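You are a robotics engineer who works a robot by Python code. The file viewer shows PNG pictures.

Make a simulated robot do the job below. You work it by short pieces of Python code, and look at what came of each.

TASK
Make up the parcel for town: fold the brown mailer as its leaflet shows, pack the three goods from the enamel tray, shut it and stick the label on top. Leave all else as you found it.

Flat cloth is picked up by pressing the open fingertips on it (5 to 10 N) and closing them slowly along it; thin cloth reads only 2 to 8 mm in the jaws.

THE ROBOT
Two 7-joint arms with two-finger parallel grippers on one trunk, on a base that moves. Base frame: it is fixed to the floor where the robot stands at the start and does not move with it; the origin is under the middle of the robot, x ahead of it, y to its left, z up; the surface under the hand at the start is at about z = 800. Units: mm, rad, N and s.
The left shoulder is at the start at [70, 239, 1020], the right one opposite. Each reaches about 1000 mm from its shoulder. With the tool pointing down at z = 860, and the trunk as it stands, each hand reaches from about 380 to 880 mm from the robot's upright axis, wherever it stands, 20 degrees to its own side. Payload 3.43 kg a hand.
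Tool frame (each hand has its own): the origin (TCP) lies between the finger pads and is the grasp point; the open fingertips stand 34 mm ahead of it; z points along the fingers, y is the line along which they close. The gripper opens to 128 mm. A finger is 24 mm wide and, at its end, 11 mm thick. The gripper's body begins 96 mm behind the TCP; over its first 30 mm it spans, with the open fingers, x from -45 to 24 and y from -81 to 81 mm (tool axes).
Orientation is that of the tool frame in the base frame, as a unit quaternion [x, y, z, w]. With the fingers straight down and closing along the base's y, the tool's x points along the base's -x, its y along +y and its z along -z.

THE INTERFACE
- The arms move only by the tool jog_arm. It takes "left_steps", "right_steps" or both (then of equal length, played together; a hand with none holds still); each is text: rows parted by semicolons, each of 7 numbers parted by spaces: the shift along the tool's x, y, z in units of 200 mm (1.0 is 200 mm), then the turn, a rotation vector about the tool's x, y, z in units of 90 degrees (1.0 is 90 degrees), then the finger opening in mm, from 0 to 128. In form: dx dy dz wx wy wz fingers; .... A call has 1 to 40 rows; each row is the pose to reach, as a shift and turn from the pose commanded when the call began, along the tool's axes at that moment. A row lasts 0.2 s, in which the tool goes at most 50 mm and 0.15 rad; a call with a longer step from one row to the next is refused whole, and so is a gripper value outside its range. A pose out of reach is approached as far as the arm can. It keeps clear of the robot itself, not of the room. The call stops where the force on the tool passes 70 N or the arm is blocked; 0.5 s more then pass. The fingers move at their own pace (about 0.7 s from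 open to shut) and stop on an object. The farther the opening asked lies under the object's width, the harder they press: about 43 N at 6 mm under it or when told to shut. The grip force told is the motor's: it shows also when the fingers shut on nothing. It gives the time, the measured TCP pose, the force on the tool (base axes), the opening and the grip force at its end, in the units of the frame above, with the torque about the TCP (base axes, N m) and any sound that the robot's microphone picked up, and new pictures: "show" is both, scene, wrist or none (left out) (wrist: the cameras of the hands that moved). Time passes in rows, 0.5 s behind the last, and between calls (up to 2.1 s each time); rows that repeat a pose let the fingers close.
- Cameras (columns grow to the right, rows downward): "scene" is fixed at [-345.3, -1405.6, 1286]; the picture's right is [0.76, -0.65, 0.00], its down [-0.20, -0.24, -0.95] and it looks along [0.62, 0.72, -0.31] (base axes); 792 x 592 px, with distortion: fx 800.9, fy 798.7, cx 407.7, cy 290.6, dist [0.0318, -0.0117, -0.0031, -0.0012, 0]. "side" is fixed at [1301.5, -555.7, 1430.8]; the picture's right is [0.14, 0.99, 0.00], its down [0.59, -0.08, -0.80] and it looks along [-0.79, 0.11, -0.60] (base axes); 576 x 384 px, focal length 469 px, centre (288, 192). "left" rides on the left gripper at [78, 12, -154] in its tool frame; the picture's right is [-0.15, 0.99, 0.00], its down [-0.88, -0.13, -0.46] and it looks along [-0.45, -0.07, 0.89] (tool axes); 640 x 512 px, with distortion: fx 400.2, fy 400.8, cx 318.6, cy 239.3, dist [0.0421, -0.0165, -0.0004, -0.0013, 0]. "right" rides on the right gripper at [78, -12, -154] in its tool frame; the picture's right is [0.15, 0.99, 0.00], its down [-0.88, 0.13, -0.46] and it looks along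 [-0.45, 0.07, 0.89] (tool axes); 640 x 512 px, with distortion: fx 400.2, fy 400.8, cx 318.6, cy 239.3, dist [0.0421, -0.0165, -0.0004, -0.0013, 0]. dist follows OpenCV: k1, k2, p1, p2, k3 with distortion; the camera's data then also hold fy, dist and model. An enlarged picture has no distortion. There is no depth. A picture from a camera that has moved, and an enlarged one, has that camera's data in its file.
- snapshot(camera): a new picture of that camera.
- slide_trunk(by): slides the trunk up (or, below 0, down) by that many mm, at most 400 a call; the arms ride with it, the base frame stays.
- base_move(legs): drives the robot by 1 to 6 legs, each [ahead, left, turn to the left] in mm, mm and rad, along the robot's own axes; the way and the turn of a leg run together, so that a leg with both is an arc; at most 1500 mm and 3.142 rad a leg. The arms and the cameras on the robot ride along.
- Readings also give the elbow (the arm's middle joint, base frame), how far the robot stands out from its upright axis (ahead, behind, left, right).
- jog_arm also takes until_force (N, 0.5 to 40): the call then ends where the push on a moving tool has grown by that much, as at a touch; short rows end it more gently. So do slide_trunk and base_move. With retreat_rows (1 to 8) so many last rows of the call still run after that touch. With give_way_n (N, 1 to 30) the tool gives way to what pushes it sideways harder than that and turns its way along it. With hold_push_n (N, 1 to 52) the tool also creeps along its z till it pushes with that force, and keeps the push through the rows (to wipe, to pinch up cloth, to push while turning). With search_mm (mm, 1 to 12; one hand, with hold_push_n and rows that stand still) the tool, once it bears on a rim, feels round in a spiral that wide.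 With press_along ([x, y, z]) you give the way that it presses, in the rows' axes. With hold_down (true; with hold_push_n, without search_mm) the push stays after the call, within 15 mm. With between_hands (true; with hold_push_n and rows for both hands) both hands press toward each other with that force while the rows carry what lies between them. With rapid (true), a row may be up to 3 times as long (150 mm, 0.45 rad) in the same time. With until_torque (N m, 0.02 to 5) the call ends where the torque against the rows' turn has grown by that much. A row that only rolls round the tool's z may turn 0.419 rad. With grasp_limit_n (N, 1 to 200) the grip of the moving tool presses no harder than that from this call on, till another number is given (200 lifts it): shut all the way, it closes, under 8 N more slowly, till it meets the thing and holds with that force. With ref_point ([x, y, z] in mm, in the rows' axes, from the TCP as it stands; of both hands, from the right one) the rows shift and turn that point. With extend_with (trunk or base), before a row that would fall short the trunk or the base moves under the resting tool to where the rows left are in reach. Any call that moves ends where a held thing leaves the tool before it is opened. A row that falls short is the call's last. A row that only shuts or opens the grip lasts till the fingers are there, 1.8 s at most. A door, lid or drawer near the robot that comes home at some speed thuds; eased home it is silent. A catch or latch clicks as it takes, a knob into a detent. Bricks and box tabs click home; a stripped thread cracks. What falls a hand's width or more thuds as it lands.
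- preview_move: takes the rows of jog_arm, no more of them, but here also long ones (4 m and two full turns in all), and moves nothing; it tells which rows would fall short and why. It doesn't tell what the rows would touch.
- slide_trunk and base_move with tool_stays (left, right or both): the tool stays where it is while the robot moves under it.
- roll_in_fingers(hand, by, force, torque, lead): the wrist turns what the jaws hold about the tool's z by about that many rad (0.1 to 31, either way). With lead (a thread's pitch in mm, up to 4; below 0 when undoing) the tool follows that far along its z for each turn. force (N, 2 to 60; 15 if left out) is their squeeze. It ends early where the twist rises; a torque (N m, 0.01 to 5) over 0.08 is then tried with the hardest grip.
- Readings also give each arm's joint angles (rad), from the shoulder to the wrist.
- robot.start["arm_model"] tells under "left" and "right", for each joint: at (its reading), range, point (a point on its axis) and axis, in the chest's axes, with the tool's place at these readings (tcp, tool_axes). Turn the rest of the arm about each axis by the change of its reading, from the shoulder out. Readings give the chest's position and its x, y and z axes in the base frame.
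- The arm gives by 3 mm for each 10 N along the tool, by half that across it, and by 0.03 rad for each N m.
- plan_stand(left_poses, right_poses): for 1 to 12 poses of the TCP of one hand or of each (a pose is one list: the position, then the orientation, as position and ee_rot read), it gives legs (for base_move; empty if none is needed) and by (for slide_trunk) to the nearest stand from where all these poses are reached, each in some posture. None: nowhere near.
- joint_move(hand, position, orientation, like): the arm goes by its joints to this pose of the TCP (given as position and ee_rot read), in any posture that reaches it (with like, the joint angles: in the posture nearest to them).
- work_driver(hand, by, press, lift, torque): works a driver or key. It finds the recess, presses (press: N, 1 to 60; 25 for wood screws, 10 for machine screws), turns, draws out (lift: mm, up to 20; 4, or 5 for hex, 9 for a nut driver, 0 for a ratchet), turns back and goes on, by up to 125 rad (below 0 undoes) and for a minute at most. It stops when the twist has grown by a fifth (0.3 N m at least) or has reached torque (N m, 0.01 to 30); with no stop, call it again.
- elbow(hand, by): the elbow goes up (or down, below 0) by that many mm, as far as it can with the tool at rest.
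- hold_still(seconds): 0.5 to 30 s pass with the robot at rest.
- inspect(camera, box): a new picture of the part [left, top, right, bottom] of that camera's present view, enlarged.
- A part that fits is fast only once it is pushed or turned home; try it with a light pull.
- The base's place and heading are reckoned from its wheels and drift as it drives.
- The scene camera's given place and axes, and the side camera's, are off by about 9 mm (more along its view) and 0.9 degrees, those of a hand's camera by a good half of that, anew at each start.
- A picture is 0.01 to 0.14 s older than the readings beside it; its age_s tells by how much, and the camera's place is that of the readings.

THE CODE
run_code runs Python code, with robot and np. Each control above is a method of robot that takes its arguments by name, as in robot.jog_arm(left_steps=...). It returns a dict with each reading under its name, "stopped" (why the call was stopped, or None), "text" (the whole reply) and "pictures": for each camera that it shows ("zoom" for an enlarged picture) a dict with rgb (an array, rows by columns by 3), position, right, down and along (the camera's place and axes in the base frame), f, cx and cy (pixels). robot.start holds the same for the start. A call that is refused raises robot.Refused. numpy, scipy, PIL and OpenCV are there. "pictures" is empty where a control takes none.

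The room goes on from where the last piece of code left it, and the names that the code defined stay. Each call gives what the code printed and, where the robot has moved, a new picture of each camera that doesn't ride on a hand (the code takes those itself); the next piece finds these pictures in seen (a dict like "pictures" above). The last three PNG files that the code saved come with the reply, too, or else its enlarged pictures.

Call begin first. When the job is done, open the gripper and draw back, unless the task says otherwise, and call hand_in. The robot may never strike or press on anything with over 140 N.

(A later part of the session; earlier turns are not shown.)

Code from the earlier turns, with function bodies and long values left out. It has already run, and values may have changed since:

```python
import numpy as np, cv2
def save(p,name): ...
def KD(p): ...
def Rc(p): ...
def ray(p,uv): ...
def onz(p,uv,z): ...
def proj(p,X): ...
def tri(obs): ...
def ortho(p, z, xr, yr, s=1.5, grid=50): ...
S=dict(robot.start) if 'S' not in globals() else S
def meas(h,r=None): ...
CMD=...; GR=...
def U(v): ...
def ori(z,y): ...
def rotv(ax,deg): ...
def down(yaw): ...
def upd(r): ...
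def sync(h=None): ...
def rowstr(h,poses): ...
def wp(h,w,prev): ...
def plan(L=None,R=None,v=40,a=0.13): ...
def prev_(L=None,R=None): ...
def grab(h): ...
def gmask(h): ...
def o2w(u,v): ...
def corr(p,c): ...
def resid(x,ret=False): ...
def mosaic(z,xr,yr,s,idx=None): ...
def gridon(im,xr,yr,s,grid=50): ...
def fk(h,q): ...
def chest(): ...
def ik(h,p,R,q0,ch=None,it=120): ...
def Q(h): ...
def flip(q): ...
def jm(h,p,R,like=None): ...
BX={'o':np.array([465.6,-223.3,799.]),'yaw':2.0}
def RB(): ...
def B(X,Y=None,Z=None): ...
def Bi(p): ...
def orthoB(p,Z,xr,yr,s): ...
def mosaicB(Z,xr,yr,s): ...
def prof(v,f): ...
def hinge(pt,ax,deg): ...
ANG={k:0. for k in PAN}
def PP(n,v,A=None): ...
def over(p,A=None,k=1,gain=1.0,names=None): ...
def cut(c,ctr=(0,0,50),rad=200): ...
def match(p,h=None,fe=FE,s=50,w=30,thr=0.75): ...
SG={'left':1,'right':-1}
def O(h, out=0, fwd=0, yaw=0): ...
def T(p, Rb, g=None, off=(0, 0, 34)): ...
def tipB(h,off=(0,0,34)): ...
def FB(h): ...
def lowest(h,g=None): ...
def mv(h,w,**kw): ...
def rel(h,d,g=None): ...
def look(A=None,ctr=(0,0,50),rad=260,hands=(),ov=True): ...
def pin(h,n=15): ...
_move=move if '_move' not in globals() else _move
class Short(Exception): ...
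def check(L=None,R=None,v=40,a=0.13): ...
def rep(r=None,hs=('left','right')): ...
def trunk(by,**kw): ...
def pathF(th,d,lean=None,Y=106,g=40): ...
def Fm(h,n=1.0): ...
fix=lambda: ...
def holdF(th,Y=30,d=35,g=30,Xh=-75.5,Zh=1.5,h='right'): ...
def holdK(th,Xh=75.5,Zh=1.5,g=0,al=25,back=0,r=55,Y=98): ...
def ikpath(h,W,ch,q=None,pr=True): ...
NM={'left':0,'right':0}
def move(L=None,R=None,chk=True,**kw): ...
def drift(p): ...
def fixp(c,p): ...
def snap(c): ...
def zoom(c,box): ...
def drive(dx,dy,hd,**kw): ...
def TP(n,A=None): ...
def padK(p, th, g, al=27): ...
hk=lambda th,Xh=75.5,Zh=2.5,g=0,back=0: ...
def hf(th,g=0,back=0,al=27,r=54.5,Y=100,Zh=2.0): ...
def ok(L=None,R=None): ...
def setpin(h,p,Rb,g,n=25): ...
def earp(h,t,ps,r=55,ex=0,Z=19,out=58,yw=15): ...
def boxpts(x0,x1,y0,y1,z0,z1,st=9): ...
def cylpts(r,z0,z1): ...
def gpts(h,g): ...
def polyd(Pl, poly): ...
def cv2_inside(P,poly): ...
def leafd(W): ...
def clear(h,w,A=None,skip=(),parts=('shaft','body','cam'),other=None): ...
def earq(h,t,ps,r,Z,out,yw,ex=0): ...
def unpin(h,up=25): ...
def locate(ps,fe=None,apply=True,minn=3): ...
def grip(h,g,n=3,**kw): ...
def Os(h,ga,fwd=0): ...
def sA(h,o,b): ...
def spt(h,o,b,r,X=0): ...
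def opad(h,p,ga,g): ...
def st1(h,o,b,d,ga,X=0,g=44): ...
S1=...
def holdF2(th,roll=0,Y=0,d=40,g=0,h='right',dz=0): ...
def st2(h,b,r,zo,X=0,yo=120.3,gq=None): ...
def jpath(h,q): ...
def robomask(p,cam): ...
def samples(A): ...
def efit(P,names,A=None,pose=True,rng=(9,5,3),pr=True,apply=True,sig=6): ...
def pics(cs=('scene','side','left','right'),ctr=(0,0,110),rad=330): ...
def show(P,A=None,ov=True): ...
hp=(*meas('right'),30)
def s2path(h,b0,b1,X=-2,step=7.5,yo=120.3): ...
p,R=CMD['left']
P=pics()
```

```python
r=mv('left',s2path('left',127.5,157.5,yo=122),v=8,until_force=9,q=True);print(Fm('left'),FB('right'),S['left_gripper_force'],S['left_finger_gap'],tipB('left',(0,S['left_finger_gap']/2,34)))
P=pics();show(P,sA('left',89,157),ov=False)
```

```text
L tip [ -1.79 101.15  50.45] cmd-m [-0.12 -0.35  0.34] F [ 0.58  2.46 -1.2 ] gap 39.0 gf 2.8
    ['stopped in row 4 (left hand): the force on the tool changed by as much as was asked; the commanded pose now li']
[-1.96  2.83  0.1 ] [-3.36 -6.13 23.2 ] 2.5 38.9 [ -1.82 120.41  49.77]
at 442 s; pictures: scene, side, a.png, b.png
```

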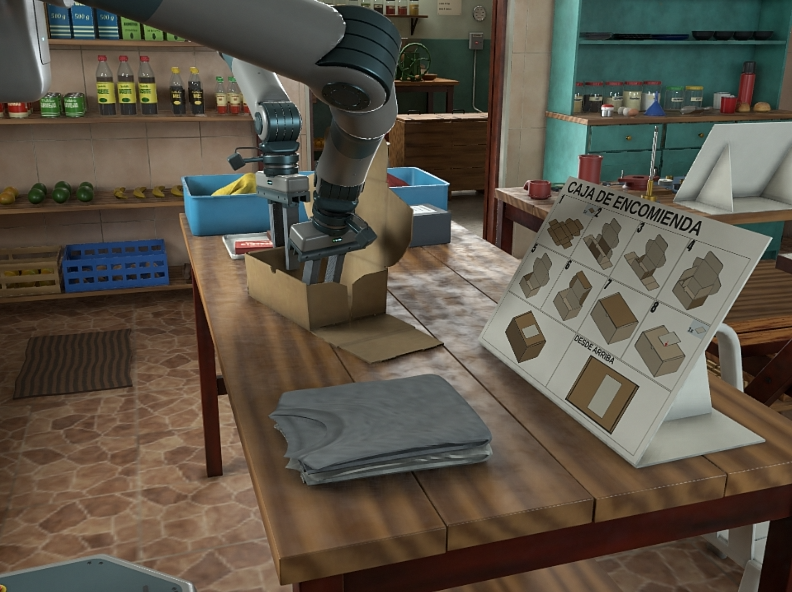

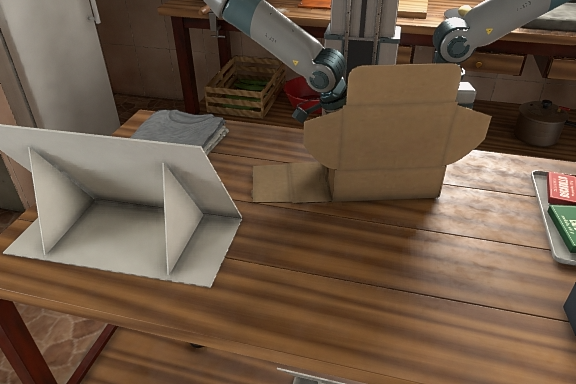

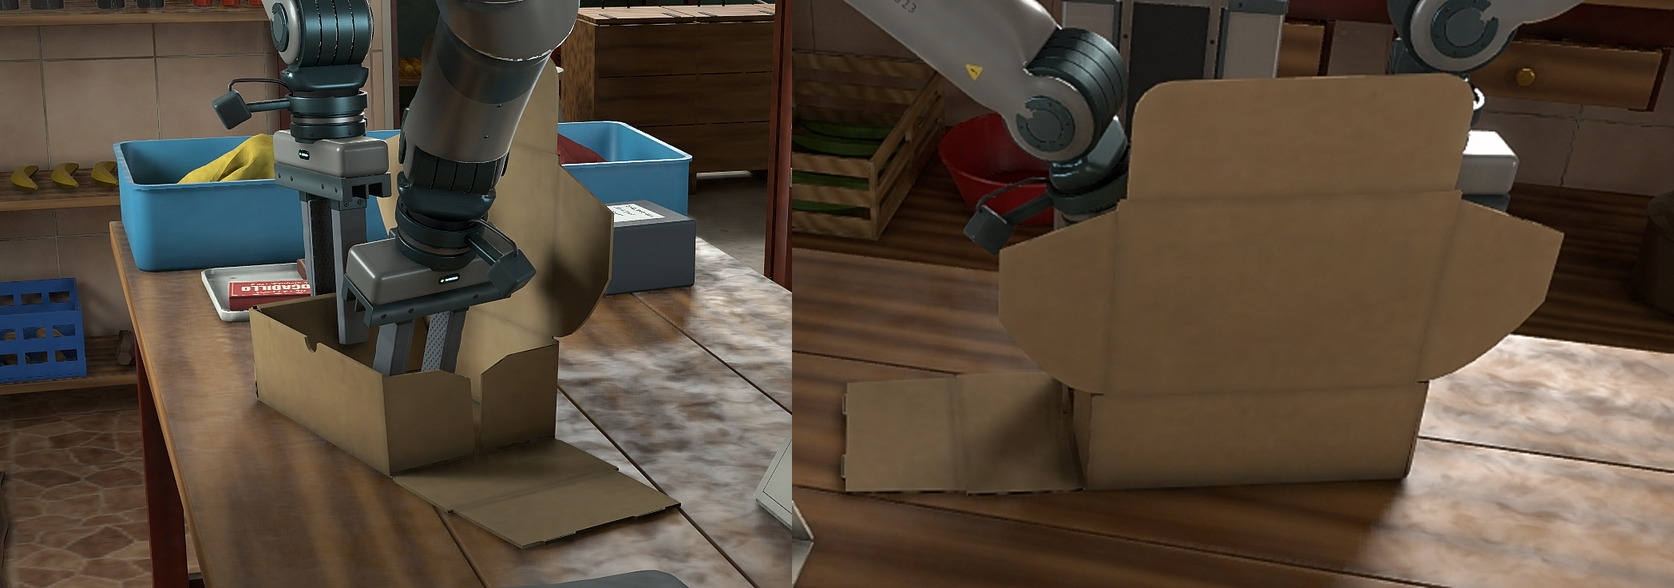

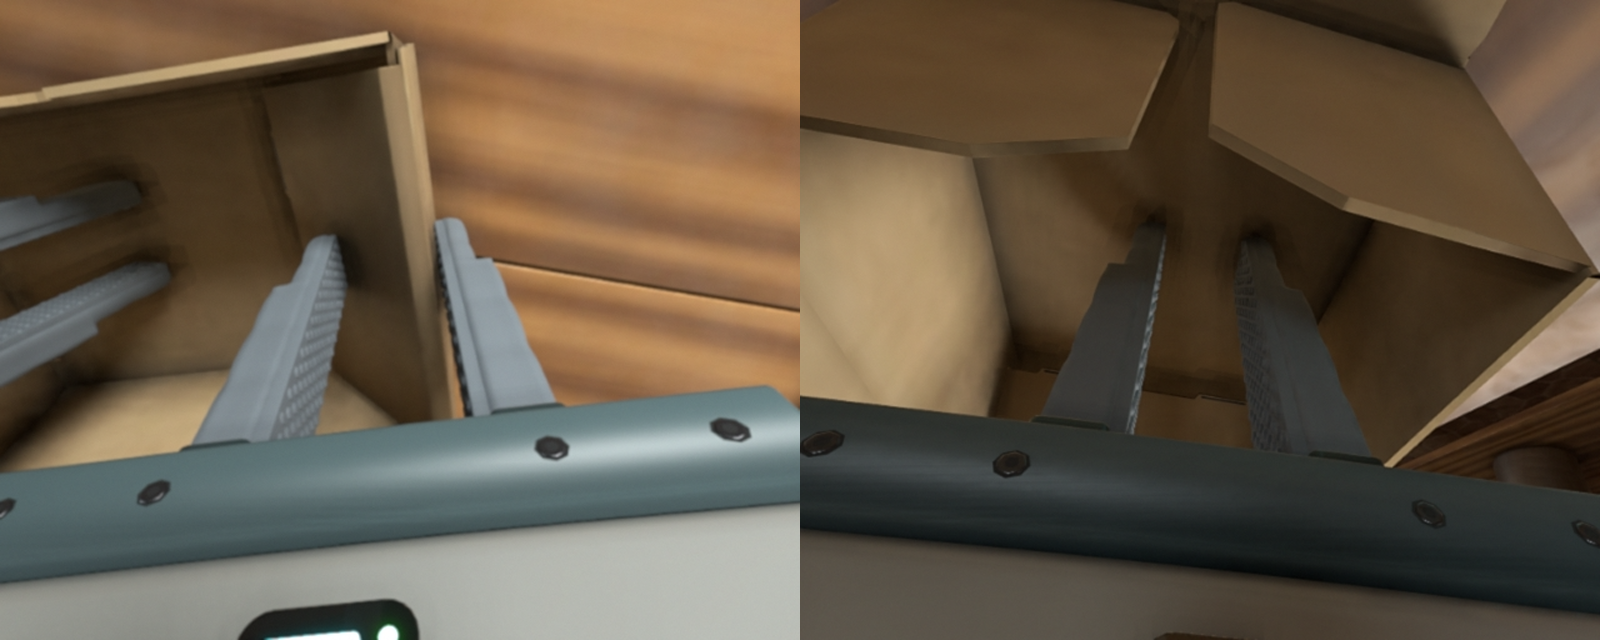

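```python
def stepped(h,seq,X=-2,yo=121.0):
    W=[];g0=GR[h]
    for zo,g in seq:
        w=opad(h,(X,SG[h]*yo,zo),0,g);W+=[(w[0],w[1],g0),(w[0],w[1],g0),w,w];g0=g
    return W
GR['left']=39
r=mv('left',stepped('left',[(42,39),(36,35),(32,31),(29,27)]),v=8,q=True);print(Fm('left',.5),FB('right'),S['left_gripper_force'],S['left_finger_gap'],tipB('left',(0,S['left_finger_gap']/2,34)))
z1=snap('right')
for zo,g in((27,23),(25,19),(24,15)):
    r=mv('left',stepped('left',[(zo,g)]),v=8,q=True);rep(r,['left'])
    if S['left_gripper_force']>15: break
P=pics();show(P,ov=False)
```

```text
L tip [ -1.28 100.42  42.9 ] cmd-m [ 0.09 -0.05 -0.36] F [-0.62  0.24  1.2 ] gap 38.8 gf 2.2
    ['stopped in row 6 (left hand): the held thing left the tool; the commanded pose is now the measured one']
[-1.2  1.   1.3] [-2.95 -5.09 23.9 ] 1.7 38.8 [ -1.19 119.76  42.74]
L tip [ -1.59 106.61  37.9 ] cmd-m [0.07 0.5  0.33] F [-0.2  -3.33 -1.1 ] gap 29.7 gf 2.1
    ['stopped in row 3 (left hand): the held thing left the tool; the commanded pose is now the measured one']
L tip [ -1.59 106.61  37.9 ] cmd-m [0.07 0.5  0.33] F [-0.2  -3.33 -1.1 ] gap 29.7 gf 2.1
    ['stopped in row 3 (left hand): the held thing left the tool; the commanded pose is now the measured one']
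L tip [ -1.15 109.22  41.2 ] cmd-m [ 0.05  0.04 -0.27] F [-0.27 -0.33  0.9 ] gap 31.7 gf 7.8
    ['stopped in row 3 (left hand): the held thing left the tool; the commanded pose is now the measured one']
L tip [ -1.15 109.22  41.2 ] cmd-m [ 0.05  0.04 -0.27] F [-0.27 -0.33  0.9 ] gap 31.7 gf 7.8
    ['stopped in row 3 (left hand): the held thing left the tool; the commanded pose is now the measured one']
L tip [  0.01 108.23  38.9 ] cmd-m [ -1.48   5.09 -14.9 ] F [-3.76  3.77 40.3 ] gap 21.6 gf 42.5
at 448 s; pictures: scene, side, a.png, b.png
```

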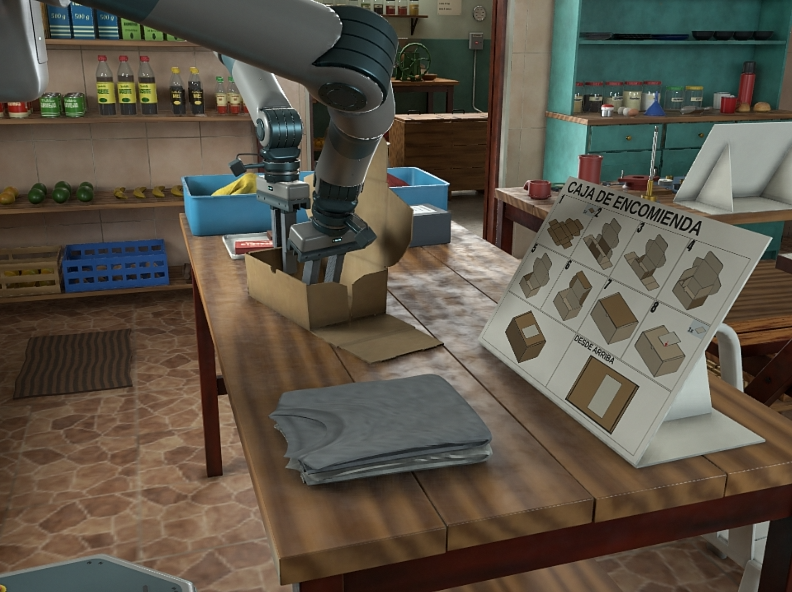

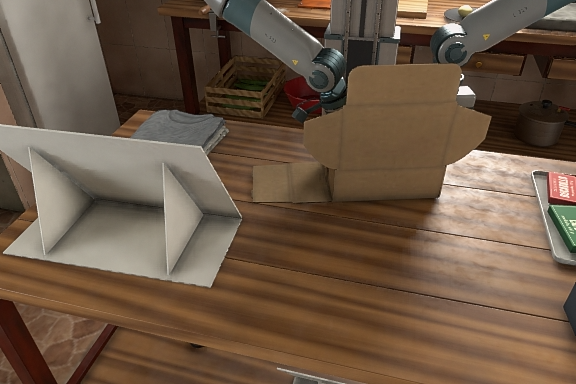

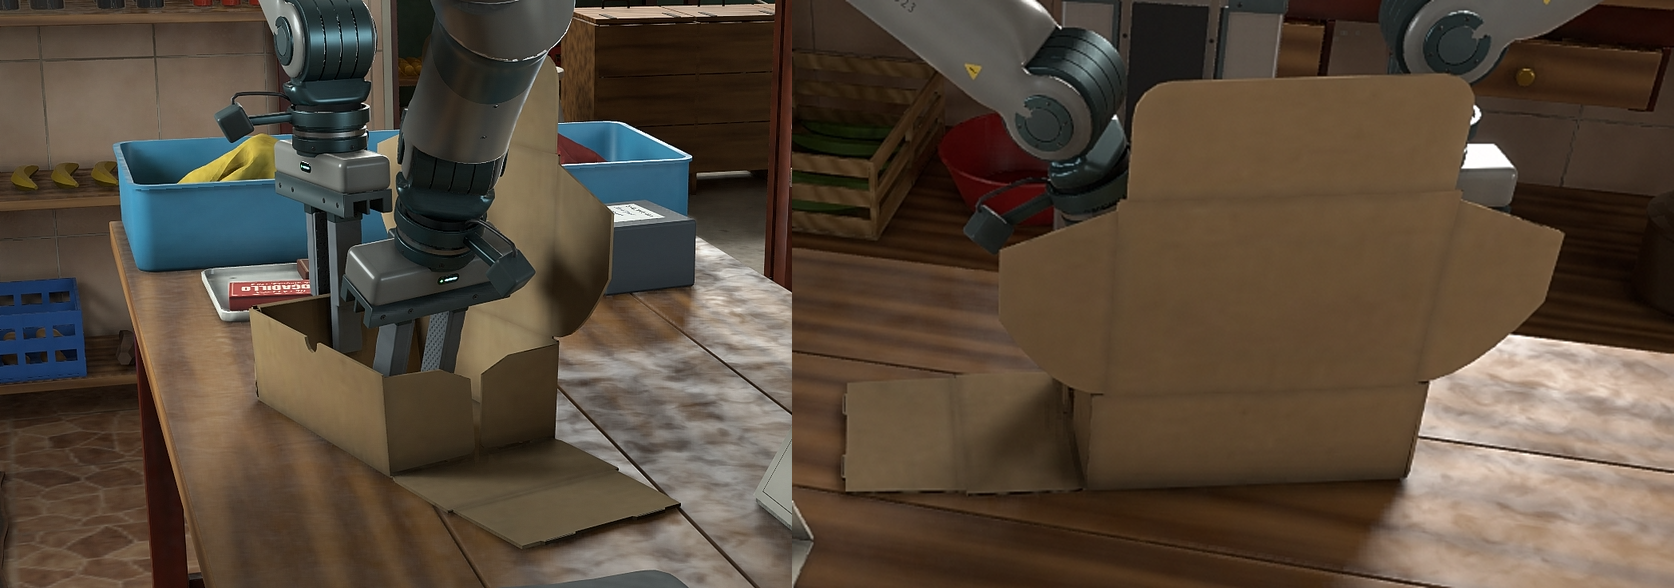

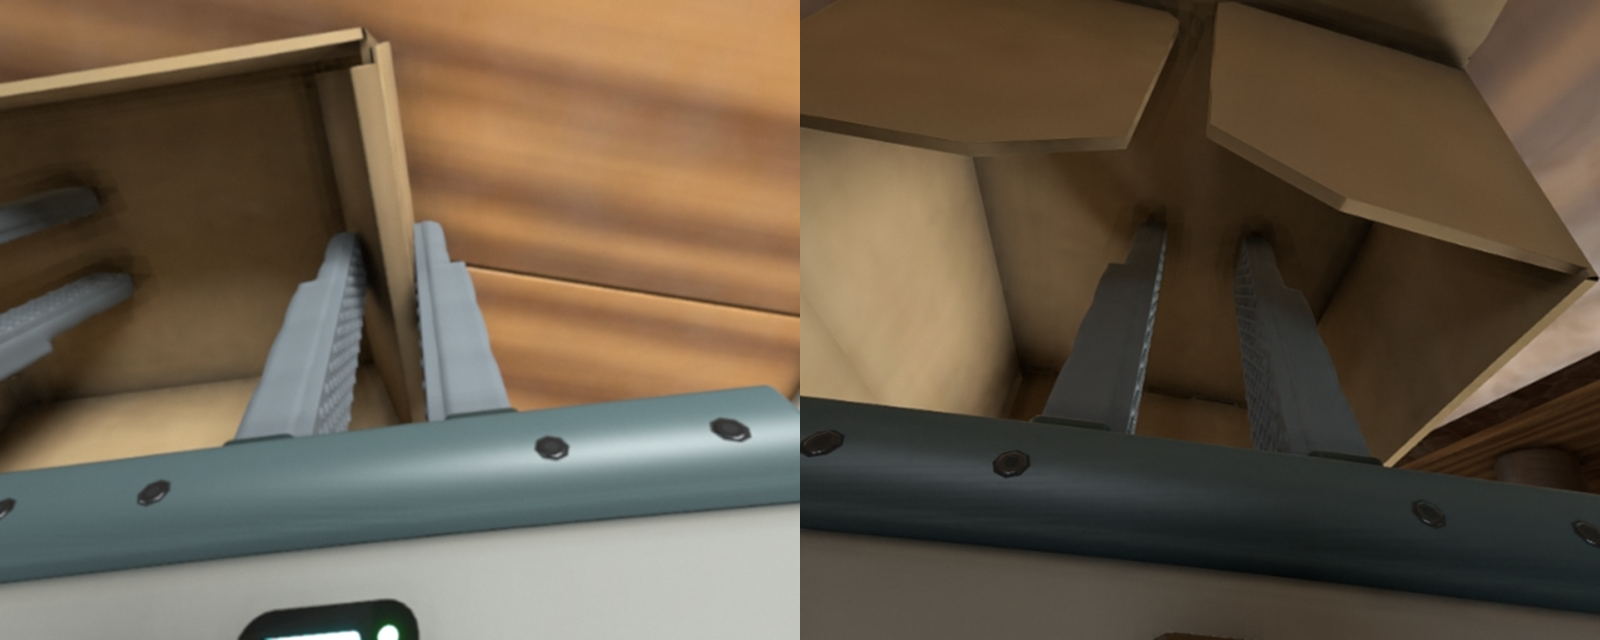

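```python
p,R=meas('left')
r=_move(L=[(CMD['left'][0]+[0,0,13],CMD['left'][1],15)],v=5,hold=2);sync('left')
print(r['text'][-300:] if 'click' in r['text'] else '')
z1=snap('right');save(cv2.resize(zoom('right',[230,250,430,400])['rgb'],None,fx=1.5,fy=1.5),'c.png')
P=pics();show(P,ov=False)
```

```text
L tip [ -0.14 110.95  39.31] cmd-m [-1.58  2.09 -2.3 ] F [2.11 1.1  7.  ] gap 19.9 gf 35.0
at 449 s; pictures: scene, side, c.png, a.png, b.png
```

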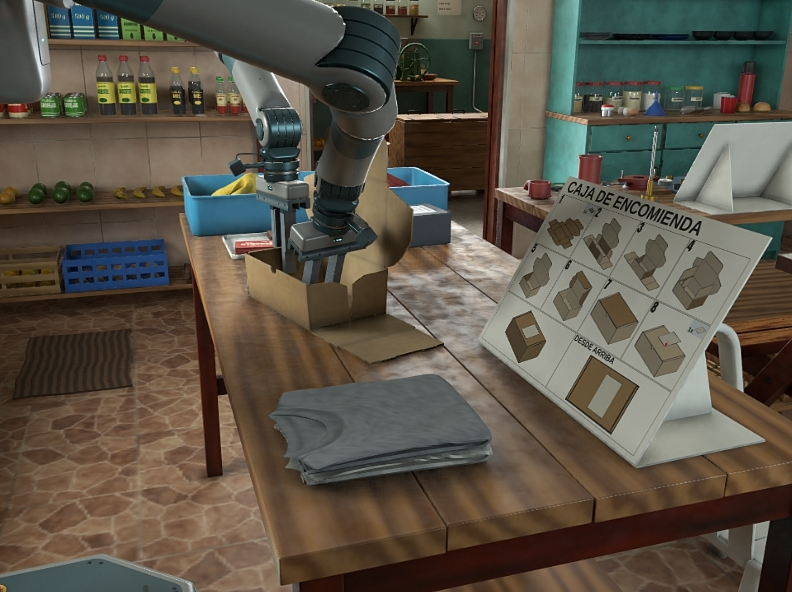

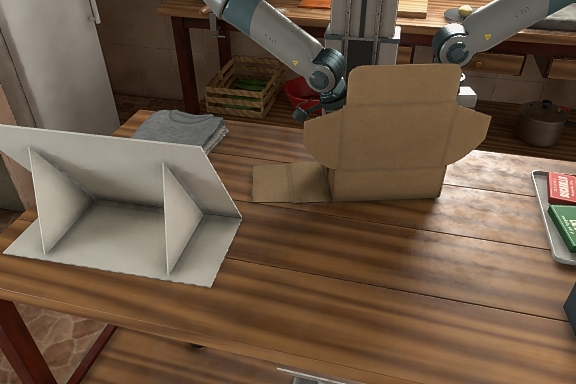

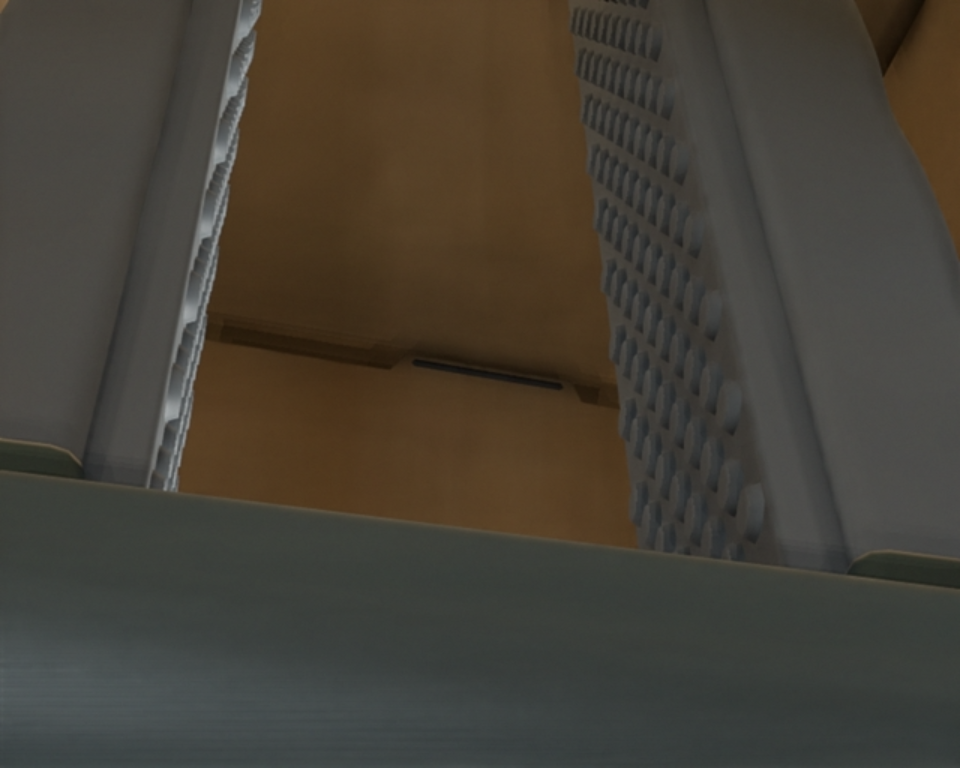

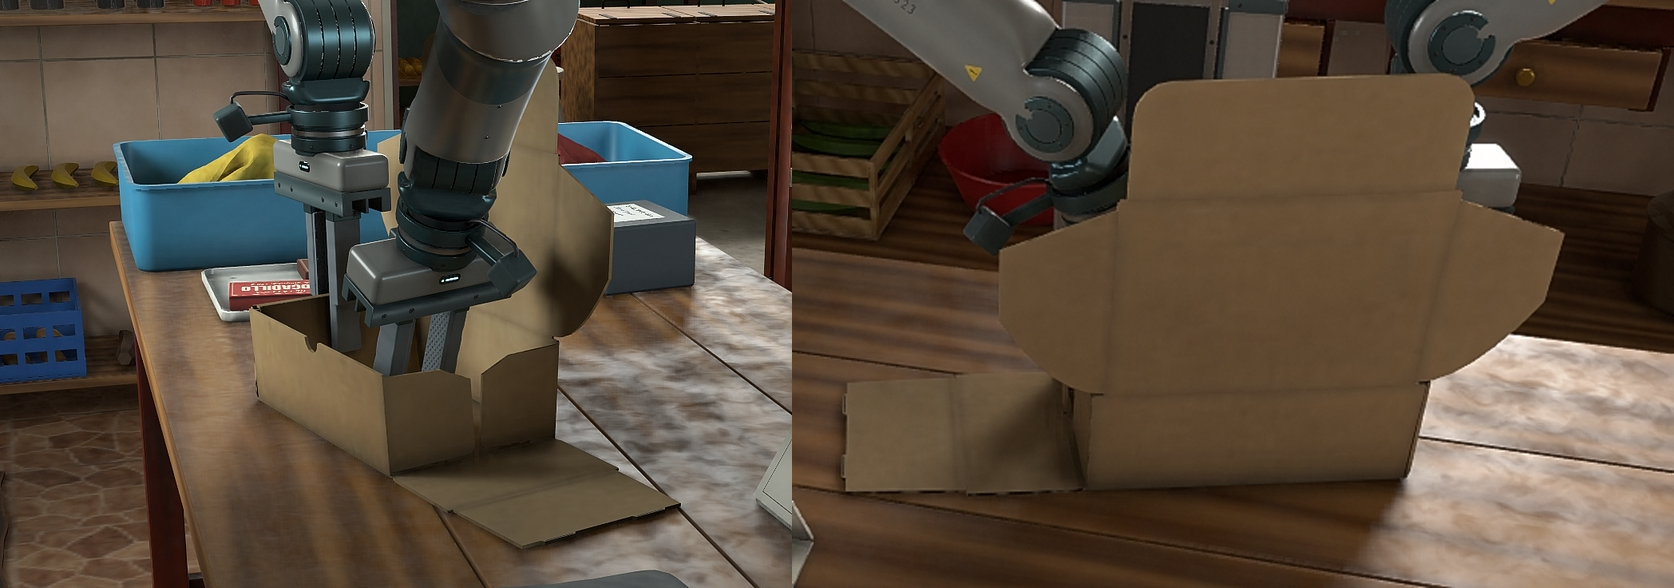

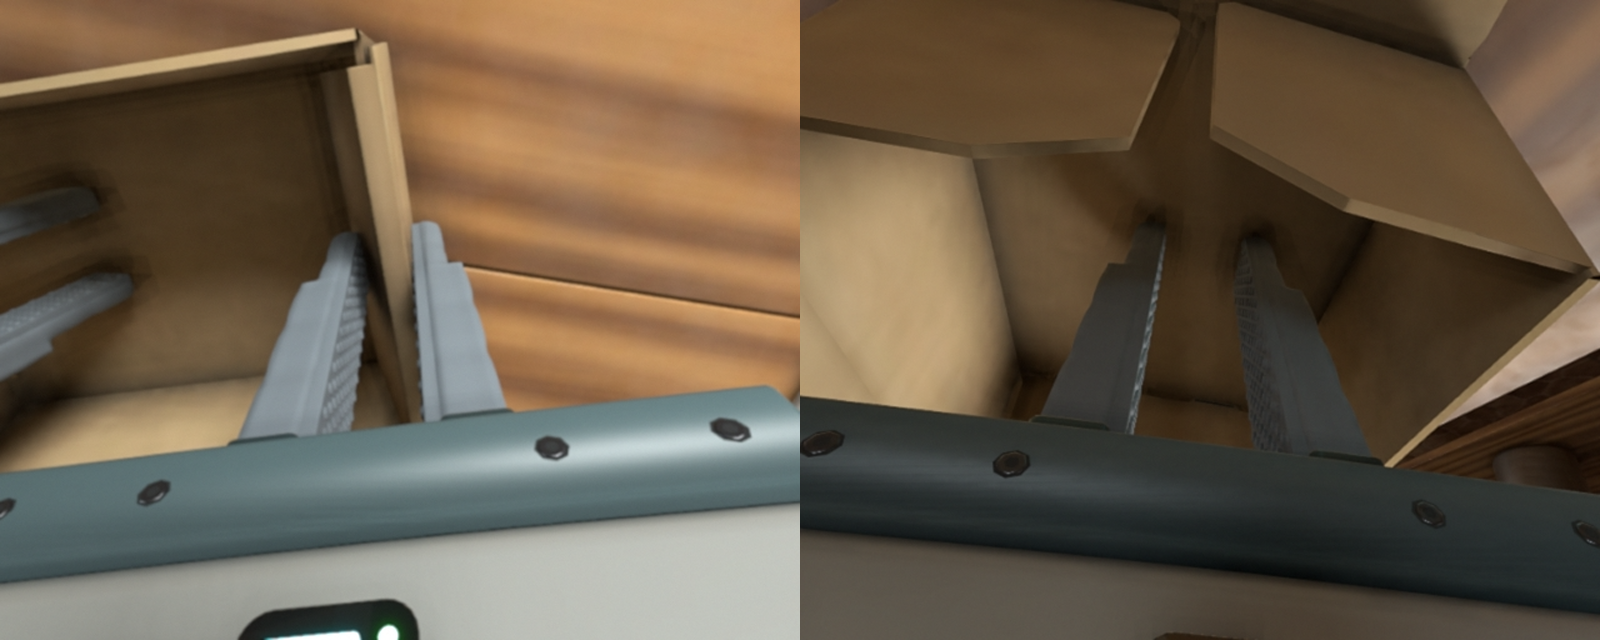

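```python
def till(h,w,n=5,**kw):
    for i in range(n):
        r=_move(**{h[0].upper():[w]},q=True,**kw)
        if not(r['stopped'] and 'held thing' in r['stopped']): break
    snd=[l for l in r['text'].split('\n') if 'sound' in l or 'click' in l or 'heard' in l]
    g=S[h+'_finger_gap'];print('opad',tipB(h,(0,SG[h]*g/2,34)),'gap',g,'gf',S[h+'_gripper_force'],'F',FB(h),snd);return r
def stepto(h,zo,g,ga=0,X=-2,yo=121.0):
    w=opad(h,(X,SG[h]*yo,zo),ga,g)
    if g<GR[h]: till(h,(w[0],w[1],GR[h]),v=5,hold=1)
    return till(h,w,v=5,hold=2)
till('left',(None,None,26),hold=2)
stepto('left',39,34,yo=122.5);stepto('left',39,42,yo=122)
stepto('left',16,42,-3,yo=125)
stepto('left',16,35,-3,yo=124.5)
stepto('left',16,30,-3,yo=124.5)
```

```text
opad [  0.65 125.71  39.78] gap 26.1 gf 0.0 F [-0.18 -0.22 -0.1 ] []
opad [ -1.83 126.07  36.42] gap 34.1 gf 0.1 F [-1.09 -0.2   1.2 ] []
!! off left [-0.11 -3.26  3.4 ]
L tip [ -2.36 105.    35.61] cmd-m [ 0.04  0.   -0.18] F [-0.3  -0.03  0.6 ] gap 42.3 gf 0.6
opad [ -2.37 126.14  36.07] gap 42.3 gf 0.6 F [-0.3  -0.03  0.6 ] []
opad [ -1.58 125.39  16.35] gap 42.3 gf 1.0 F [1.12 2.01 1.8 ] []
opad [ -4.4  127.53  15.95] gap 42.1 gf 0.1 F [ 0.66 -0.64  0.1 ] []
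opad [ -3.48 123.27  16.91] gap 33.0 gf 2.1 F [0.46 3.76 1.4 ] []
opad [ -1.95 125.94  15.64] gap 34.8 gf 0.1 F [ 0.24 -0.38  0.6 ] []
opad [ -2.47 124.02  15.4 ] gap 30.4 gf 2.8 F [0.52 2.06 1.2 ] []
at 460 s; pictures: scene, side
```

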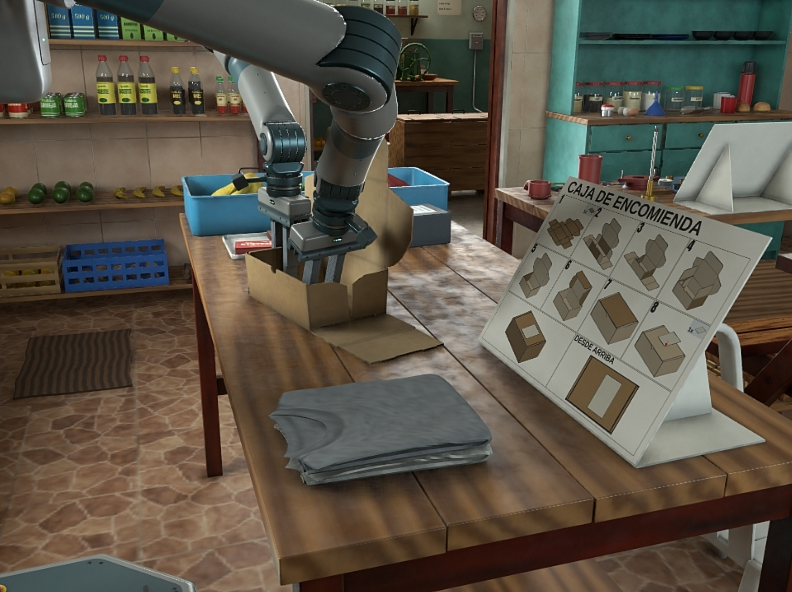

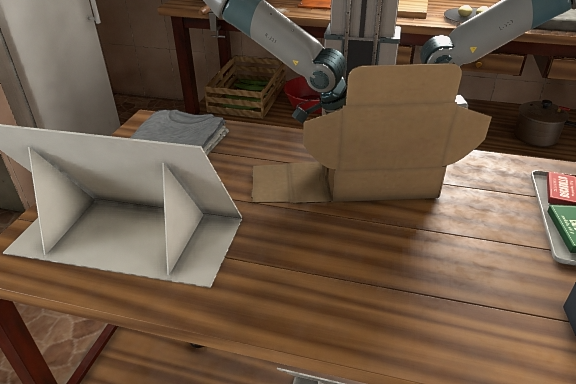

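```python
for zo,g,ga,yo in((16.5,26,-2,123.2),(17,22,-1,122.2),(17.5,18,0,121.2)):
    stepto('left',zo,g,ga,yo=yo)
print(S['text'][-300:])
save(cv2.resize(zoom('right',[230,250,430,400])['rgb'],None,fx=1.25,fy=1.25),'c.png');save(snap('left'),'b.png')
```

```text
opad [ -1.36 124.38  15.63] gap 29.6 gf 1.0 F [-0.28 -1.33  0.2 ] []
opad [ -1.4  122.53  15.79] gap 26.9 gf 4.3 F [-1.46 -0.53  1.3 ] []
opad [ -3.34 122.76  16.21] gap 26.3 gf 1.6 F [-0.35 -0.53  0.1 ] []
L tip [ -2.66 110.57  16.7 ] cmd-m [-0.21 -0.29 -0.24] F [1.22 2.02 0.8 ] gap 22.6 gf 0.8
    ['stopped in row 3 (left hand): the held thing left the tool; the commanded pose is now the measured one']
opad [ -0.77 122.07  16.51] gap 22.9 gf 5.7 F [ 2.15 -0.51  0.  ] []
opad [ -1.24 123.76  16.28] gap 22.5 gf 2.5 F [ 1.56 -2.77  0.1 ] []
L tip [ -1.12 113.08  19.  ] cmd-m [0.13 0.05 0.06] F [-0.87 -0.38 -0.2 ] gap 20.8 gf 0.6
    ['stopped in row 2 (left hand): the held thing left the tool; the commanded pose is now the measured one']
opad [ -0.09 122.19  18.02] gap 19.5 gf 7.5 F [1.64 4.07 3.2 ] []
bout the tool's z of: [4.887, -1.396]
trunk travel left (down, up): [-868.0, 72.0]
robot x, y, heading: [-87.3, -155.0, -0.347]
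stands out: [598.0, 299.0, 551.0, 385.0]
chest position: [-85.5, -154.8, 1387.8]
chest axes: [[0.9412, -0.3377, -0.0023], [0.3377, 0.9412, -0.0003], [0.0022, -0.0005, 1.0]]
at 466 s; pictures: scene, side, c.png, b.png
```

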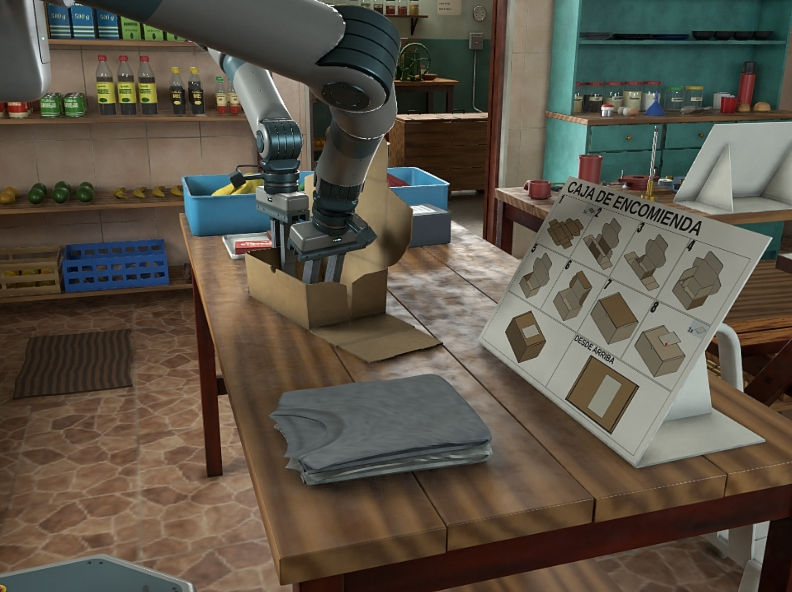

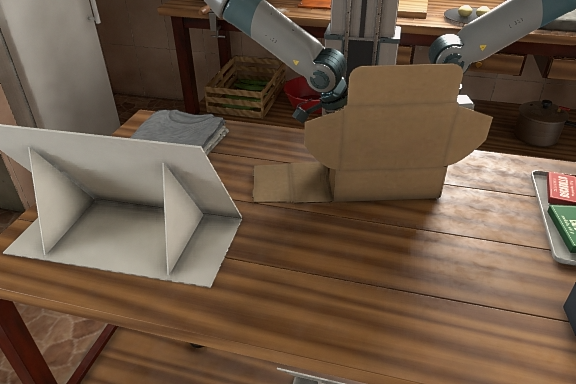

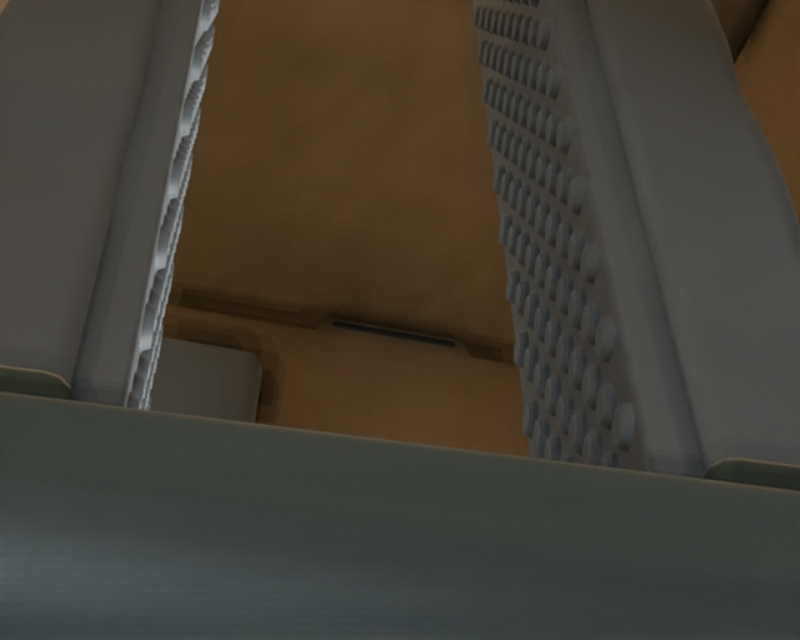

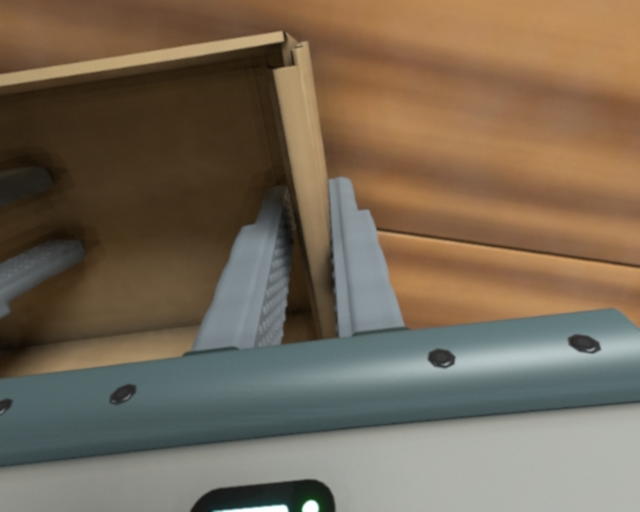

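```python
for zo,g,ga,yo in((18,14,0,122.5),(18,10,0,122.5),(18,6.5,0,121.5)):
    r=stepto('left',zo,g,ga,X=-1,yo=yo)
    print([l for l in r['text'].split('\n') if not l.startswith(('left','right','clock','trunk','robot','stands','chest'))])
save(cv2.resize(zoom('right',[230,250,430,400])['rgb'],None,fx=1.25,fy=1.25),'c.png');save(snap('left'),'b.png')
```

```text
opad [ -0.02 122.53  18.  ] gap 19.5 gf 6.0 F [-0.45 -1.65  3.7 ] []
L tip [ -0.88 117.32  17.1 ] cmd-m [ 0.12 -0.02 -0.18] F [-0.81  0.03  0.6 ] gap 17.1 gf 0.9
    ['stopped in row 2 (left hand): the held thing left the tool; the commanded pose is now the measured one']
opad [ -0.68 124.    17.64] gap 14.7 gf 2.4 F [ 0.45  3.86 -1.5 ] []
[]
opad [ -1.29 124.05  18.14] gap 14.3 gf 0.5 F [ 0.52  0.95 -1.2 ] []
L tip [ -1.72 118.29  18.8 ] cmd-m [-0.03  0.   -0.12] F [0.2  0.02 0.4 ] gap 12.5 gf 1.5
    ['stopped in row 3 (left hand): the held thing left the tool; the commanded pose is now the measured one']
opad [ -1.92 123.23  18.52] gap 10.1 gf 4.1 F [-1.39  4.19  1.6 ] []
[]
opad [ -1.91 123.09  18.5 ] gap 10.1 gf 3.4 F [-2.93  2.44  2.  ] []
opad [ -1.93 123.11  18.51] gap 8.8 gf 18.0 F [-2.99  1.94  0.8 ] []
[]
at 473 s; pictures: scene, side, c.png, b.png
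```

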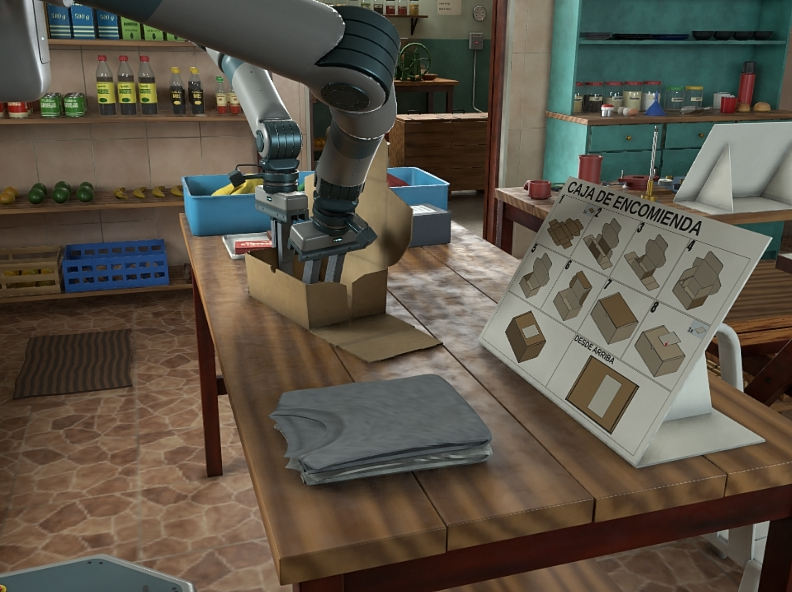

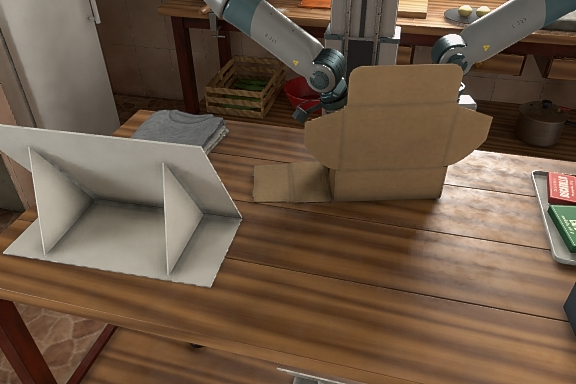

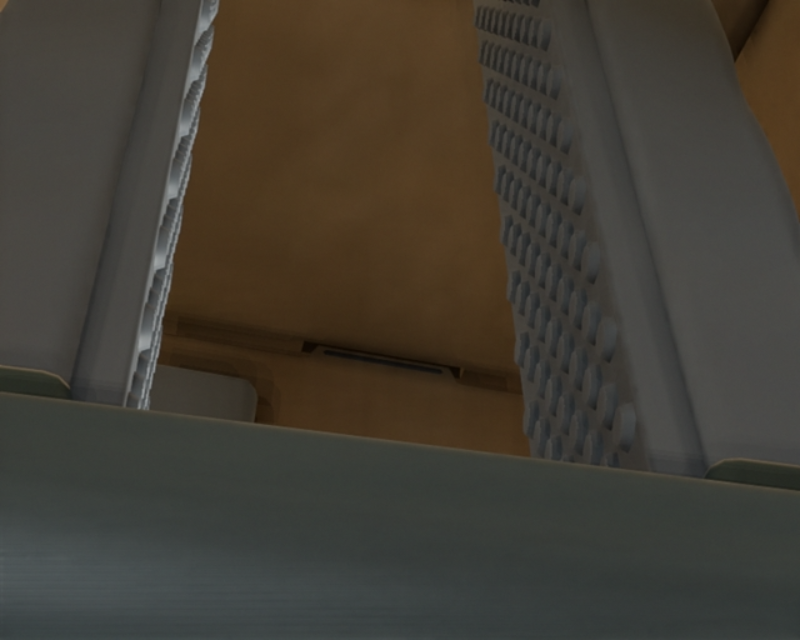

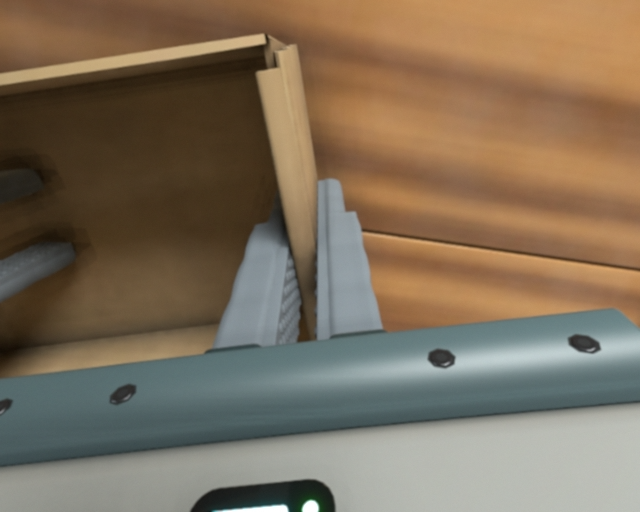

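```python
other=lambda r:[l for l in r['text'].split('\n') if not l.startswith(('left_','right_','left joints','right joints','clock','trunk','robot','stands','chest'))]
r=till('left',(None,None,10.5),hold=4);print(other(r))
z1=zoom('right',[300,290,380,350])
r=till('left',(None,None,16),hold=4);print(other(r))
z2=zoom('right',[300,290,380,350])
save(np.clip(np.hstack([z1['rgb'],z2['rgb']])*2.0,0,255).astype(np.uint8),'c.png');save(snap('left'),'b.png')
```

```text
opad [ -0.08 122.15  18.5 ] gap 10.9 gf 0.5 F [ 0.29  0.13 -0.6 ] []
[]
opad [  0.15 124.68  18.1 ] gap 15.9 gf 0.0 F [ 0.66 -0.64  0.  ] []
[]
at 475 s; pictures: scene, side, c.png, b.png
```

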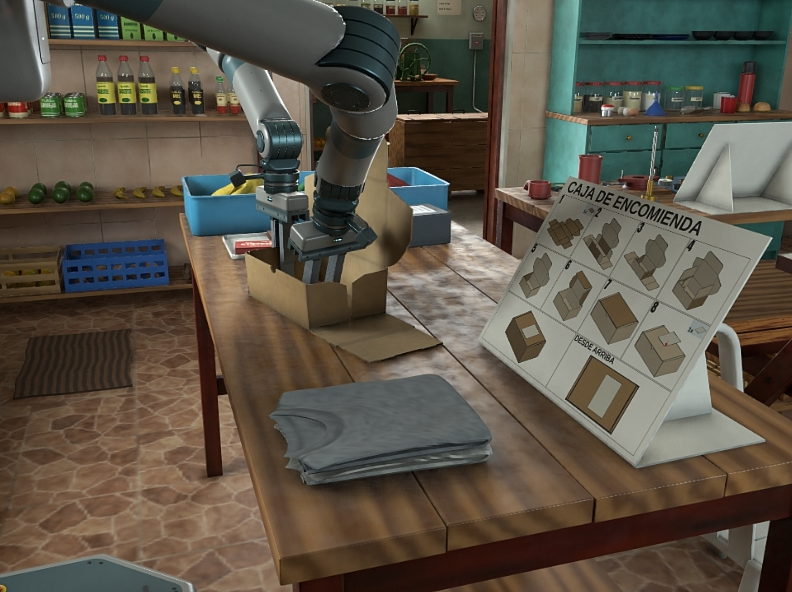

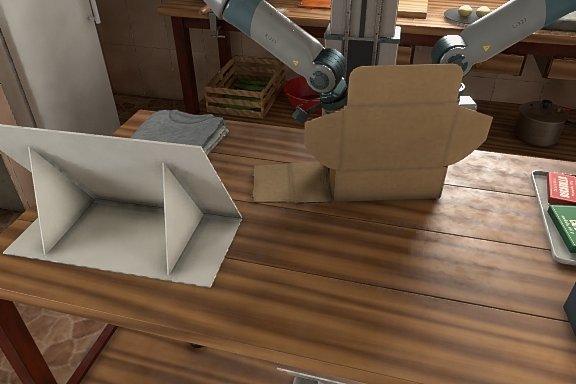

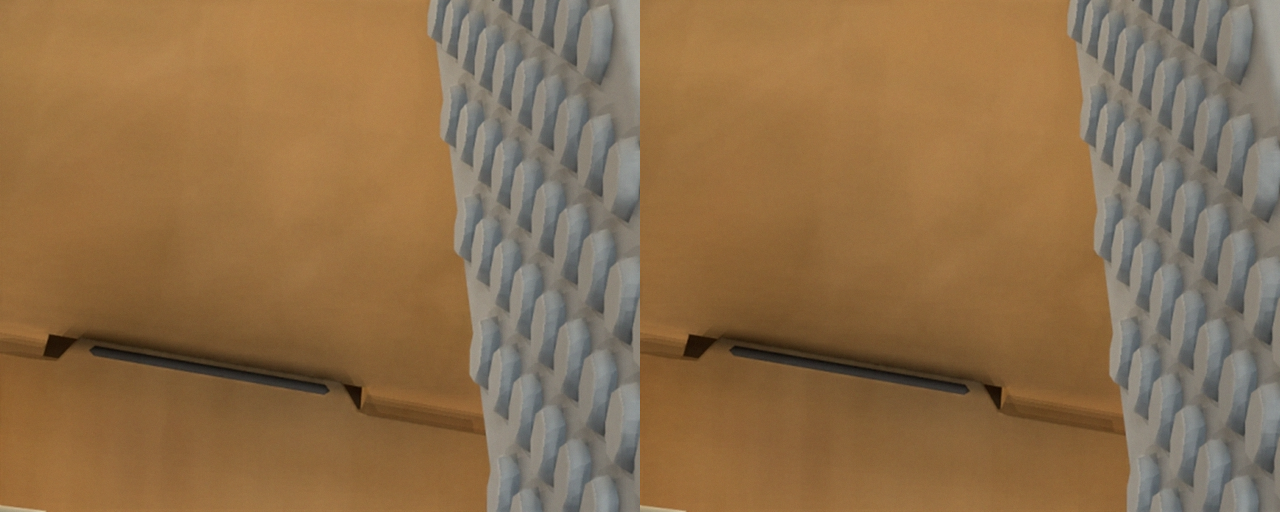

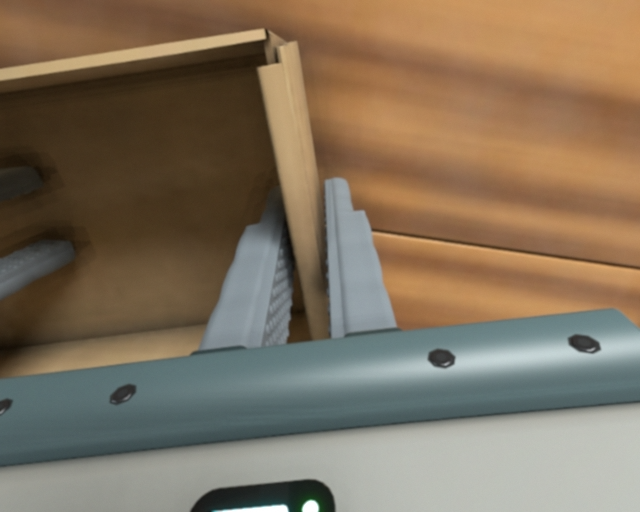

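```python
sync('left');NM['left']=1
mv('left',[rel('left',(0,0,95),20)],v=15,q=True)
BX['o']=B(0,2.5,0);ANG.update(sA('left',90,180))
P=pics();efit(P,['F','K','lid','oL','eFR','eKR'],rng=(5,3,3),sig=3)
grip('left',0)
mv('left',[T((0,106,100),Os('left',0),0)],q=True)
r=_move(L=[rel('left',(0,0,-16))],v=2,until_force=3,q=True);print(tipB('left'),FB('left'),other(r)[1:])
for n in(8,15,25):
    r=mv('left',[(None,None)],hold=6,hold_push_n=n,q=True);print(n,tipB('left'),FB('left'),other(r))
z2=zoom('right',[300,290,380,350])
save(np.clip(np.hstack([z1['rgb'],z2['rgb']])*2.0,0,255).astype(np.uint8),'c.png');save(snap('left'),'b.png')
```

```text
efit {'scene': 285, 'side': 225, 'left': 116, 'right': 121} pose [ 0.71 -0.62 -0.32] {'F': np.float64(87.9), 'K': np.float64(85.0), 'lid': np.float64(3.0), 'oL': np.float64(87.4), 'eFR': np.float64(85.9), 'eKR': np.float64(88.2)} res 0.78
L tip [ -0.49 105.86  88.1 ] cmd-m [ 0.06 -0.04 -0.18] F [-0.43  0.26  0.6 ] gap 0.2 gf 34.1
    ['stopped in row 8 (left hand): the force on the tool changed by as much as was asked; the commanded pose now li']
[ -0.49 105.86  88.1 ] [-0.43  0.26  0.6 ] []
8 [ -0.7  106.01  87.  ] [-2.22  1.19  8.  ] []
15 [ -0.64 106.38  86.3 ] [-3.27  2.6  14.9 ] []
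25 [ -0.22 105.19  84.7 ] [-6.4   1.79 24.5 ] []
at 486 s; pictures: scene, side, c.png, b.png
```

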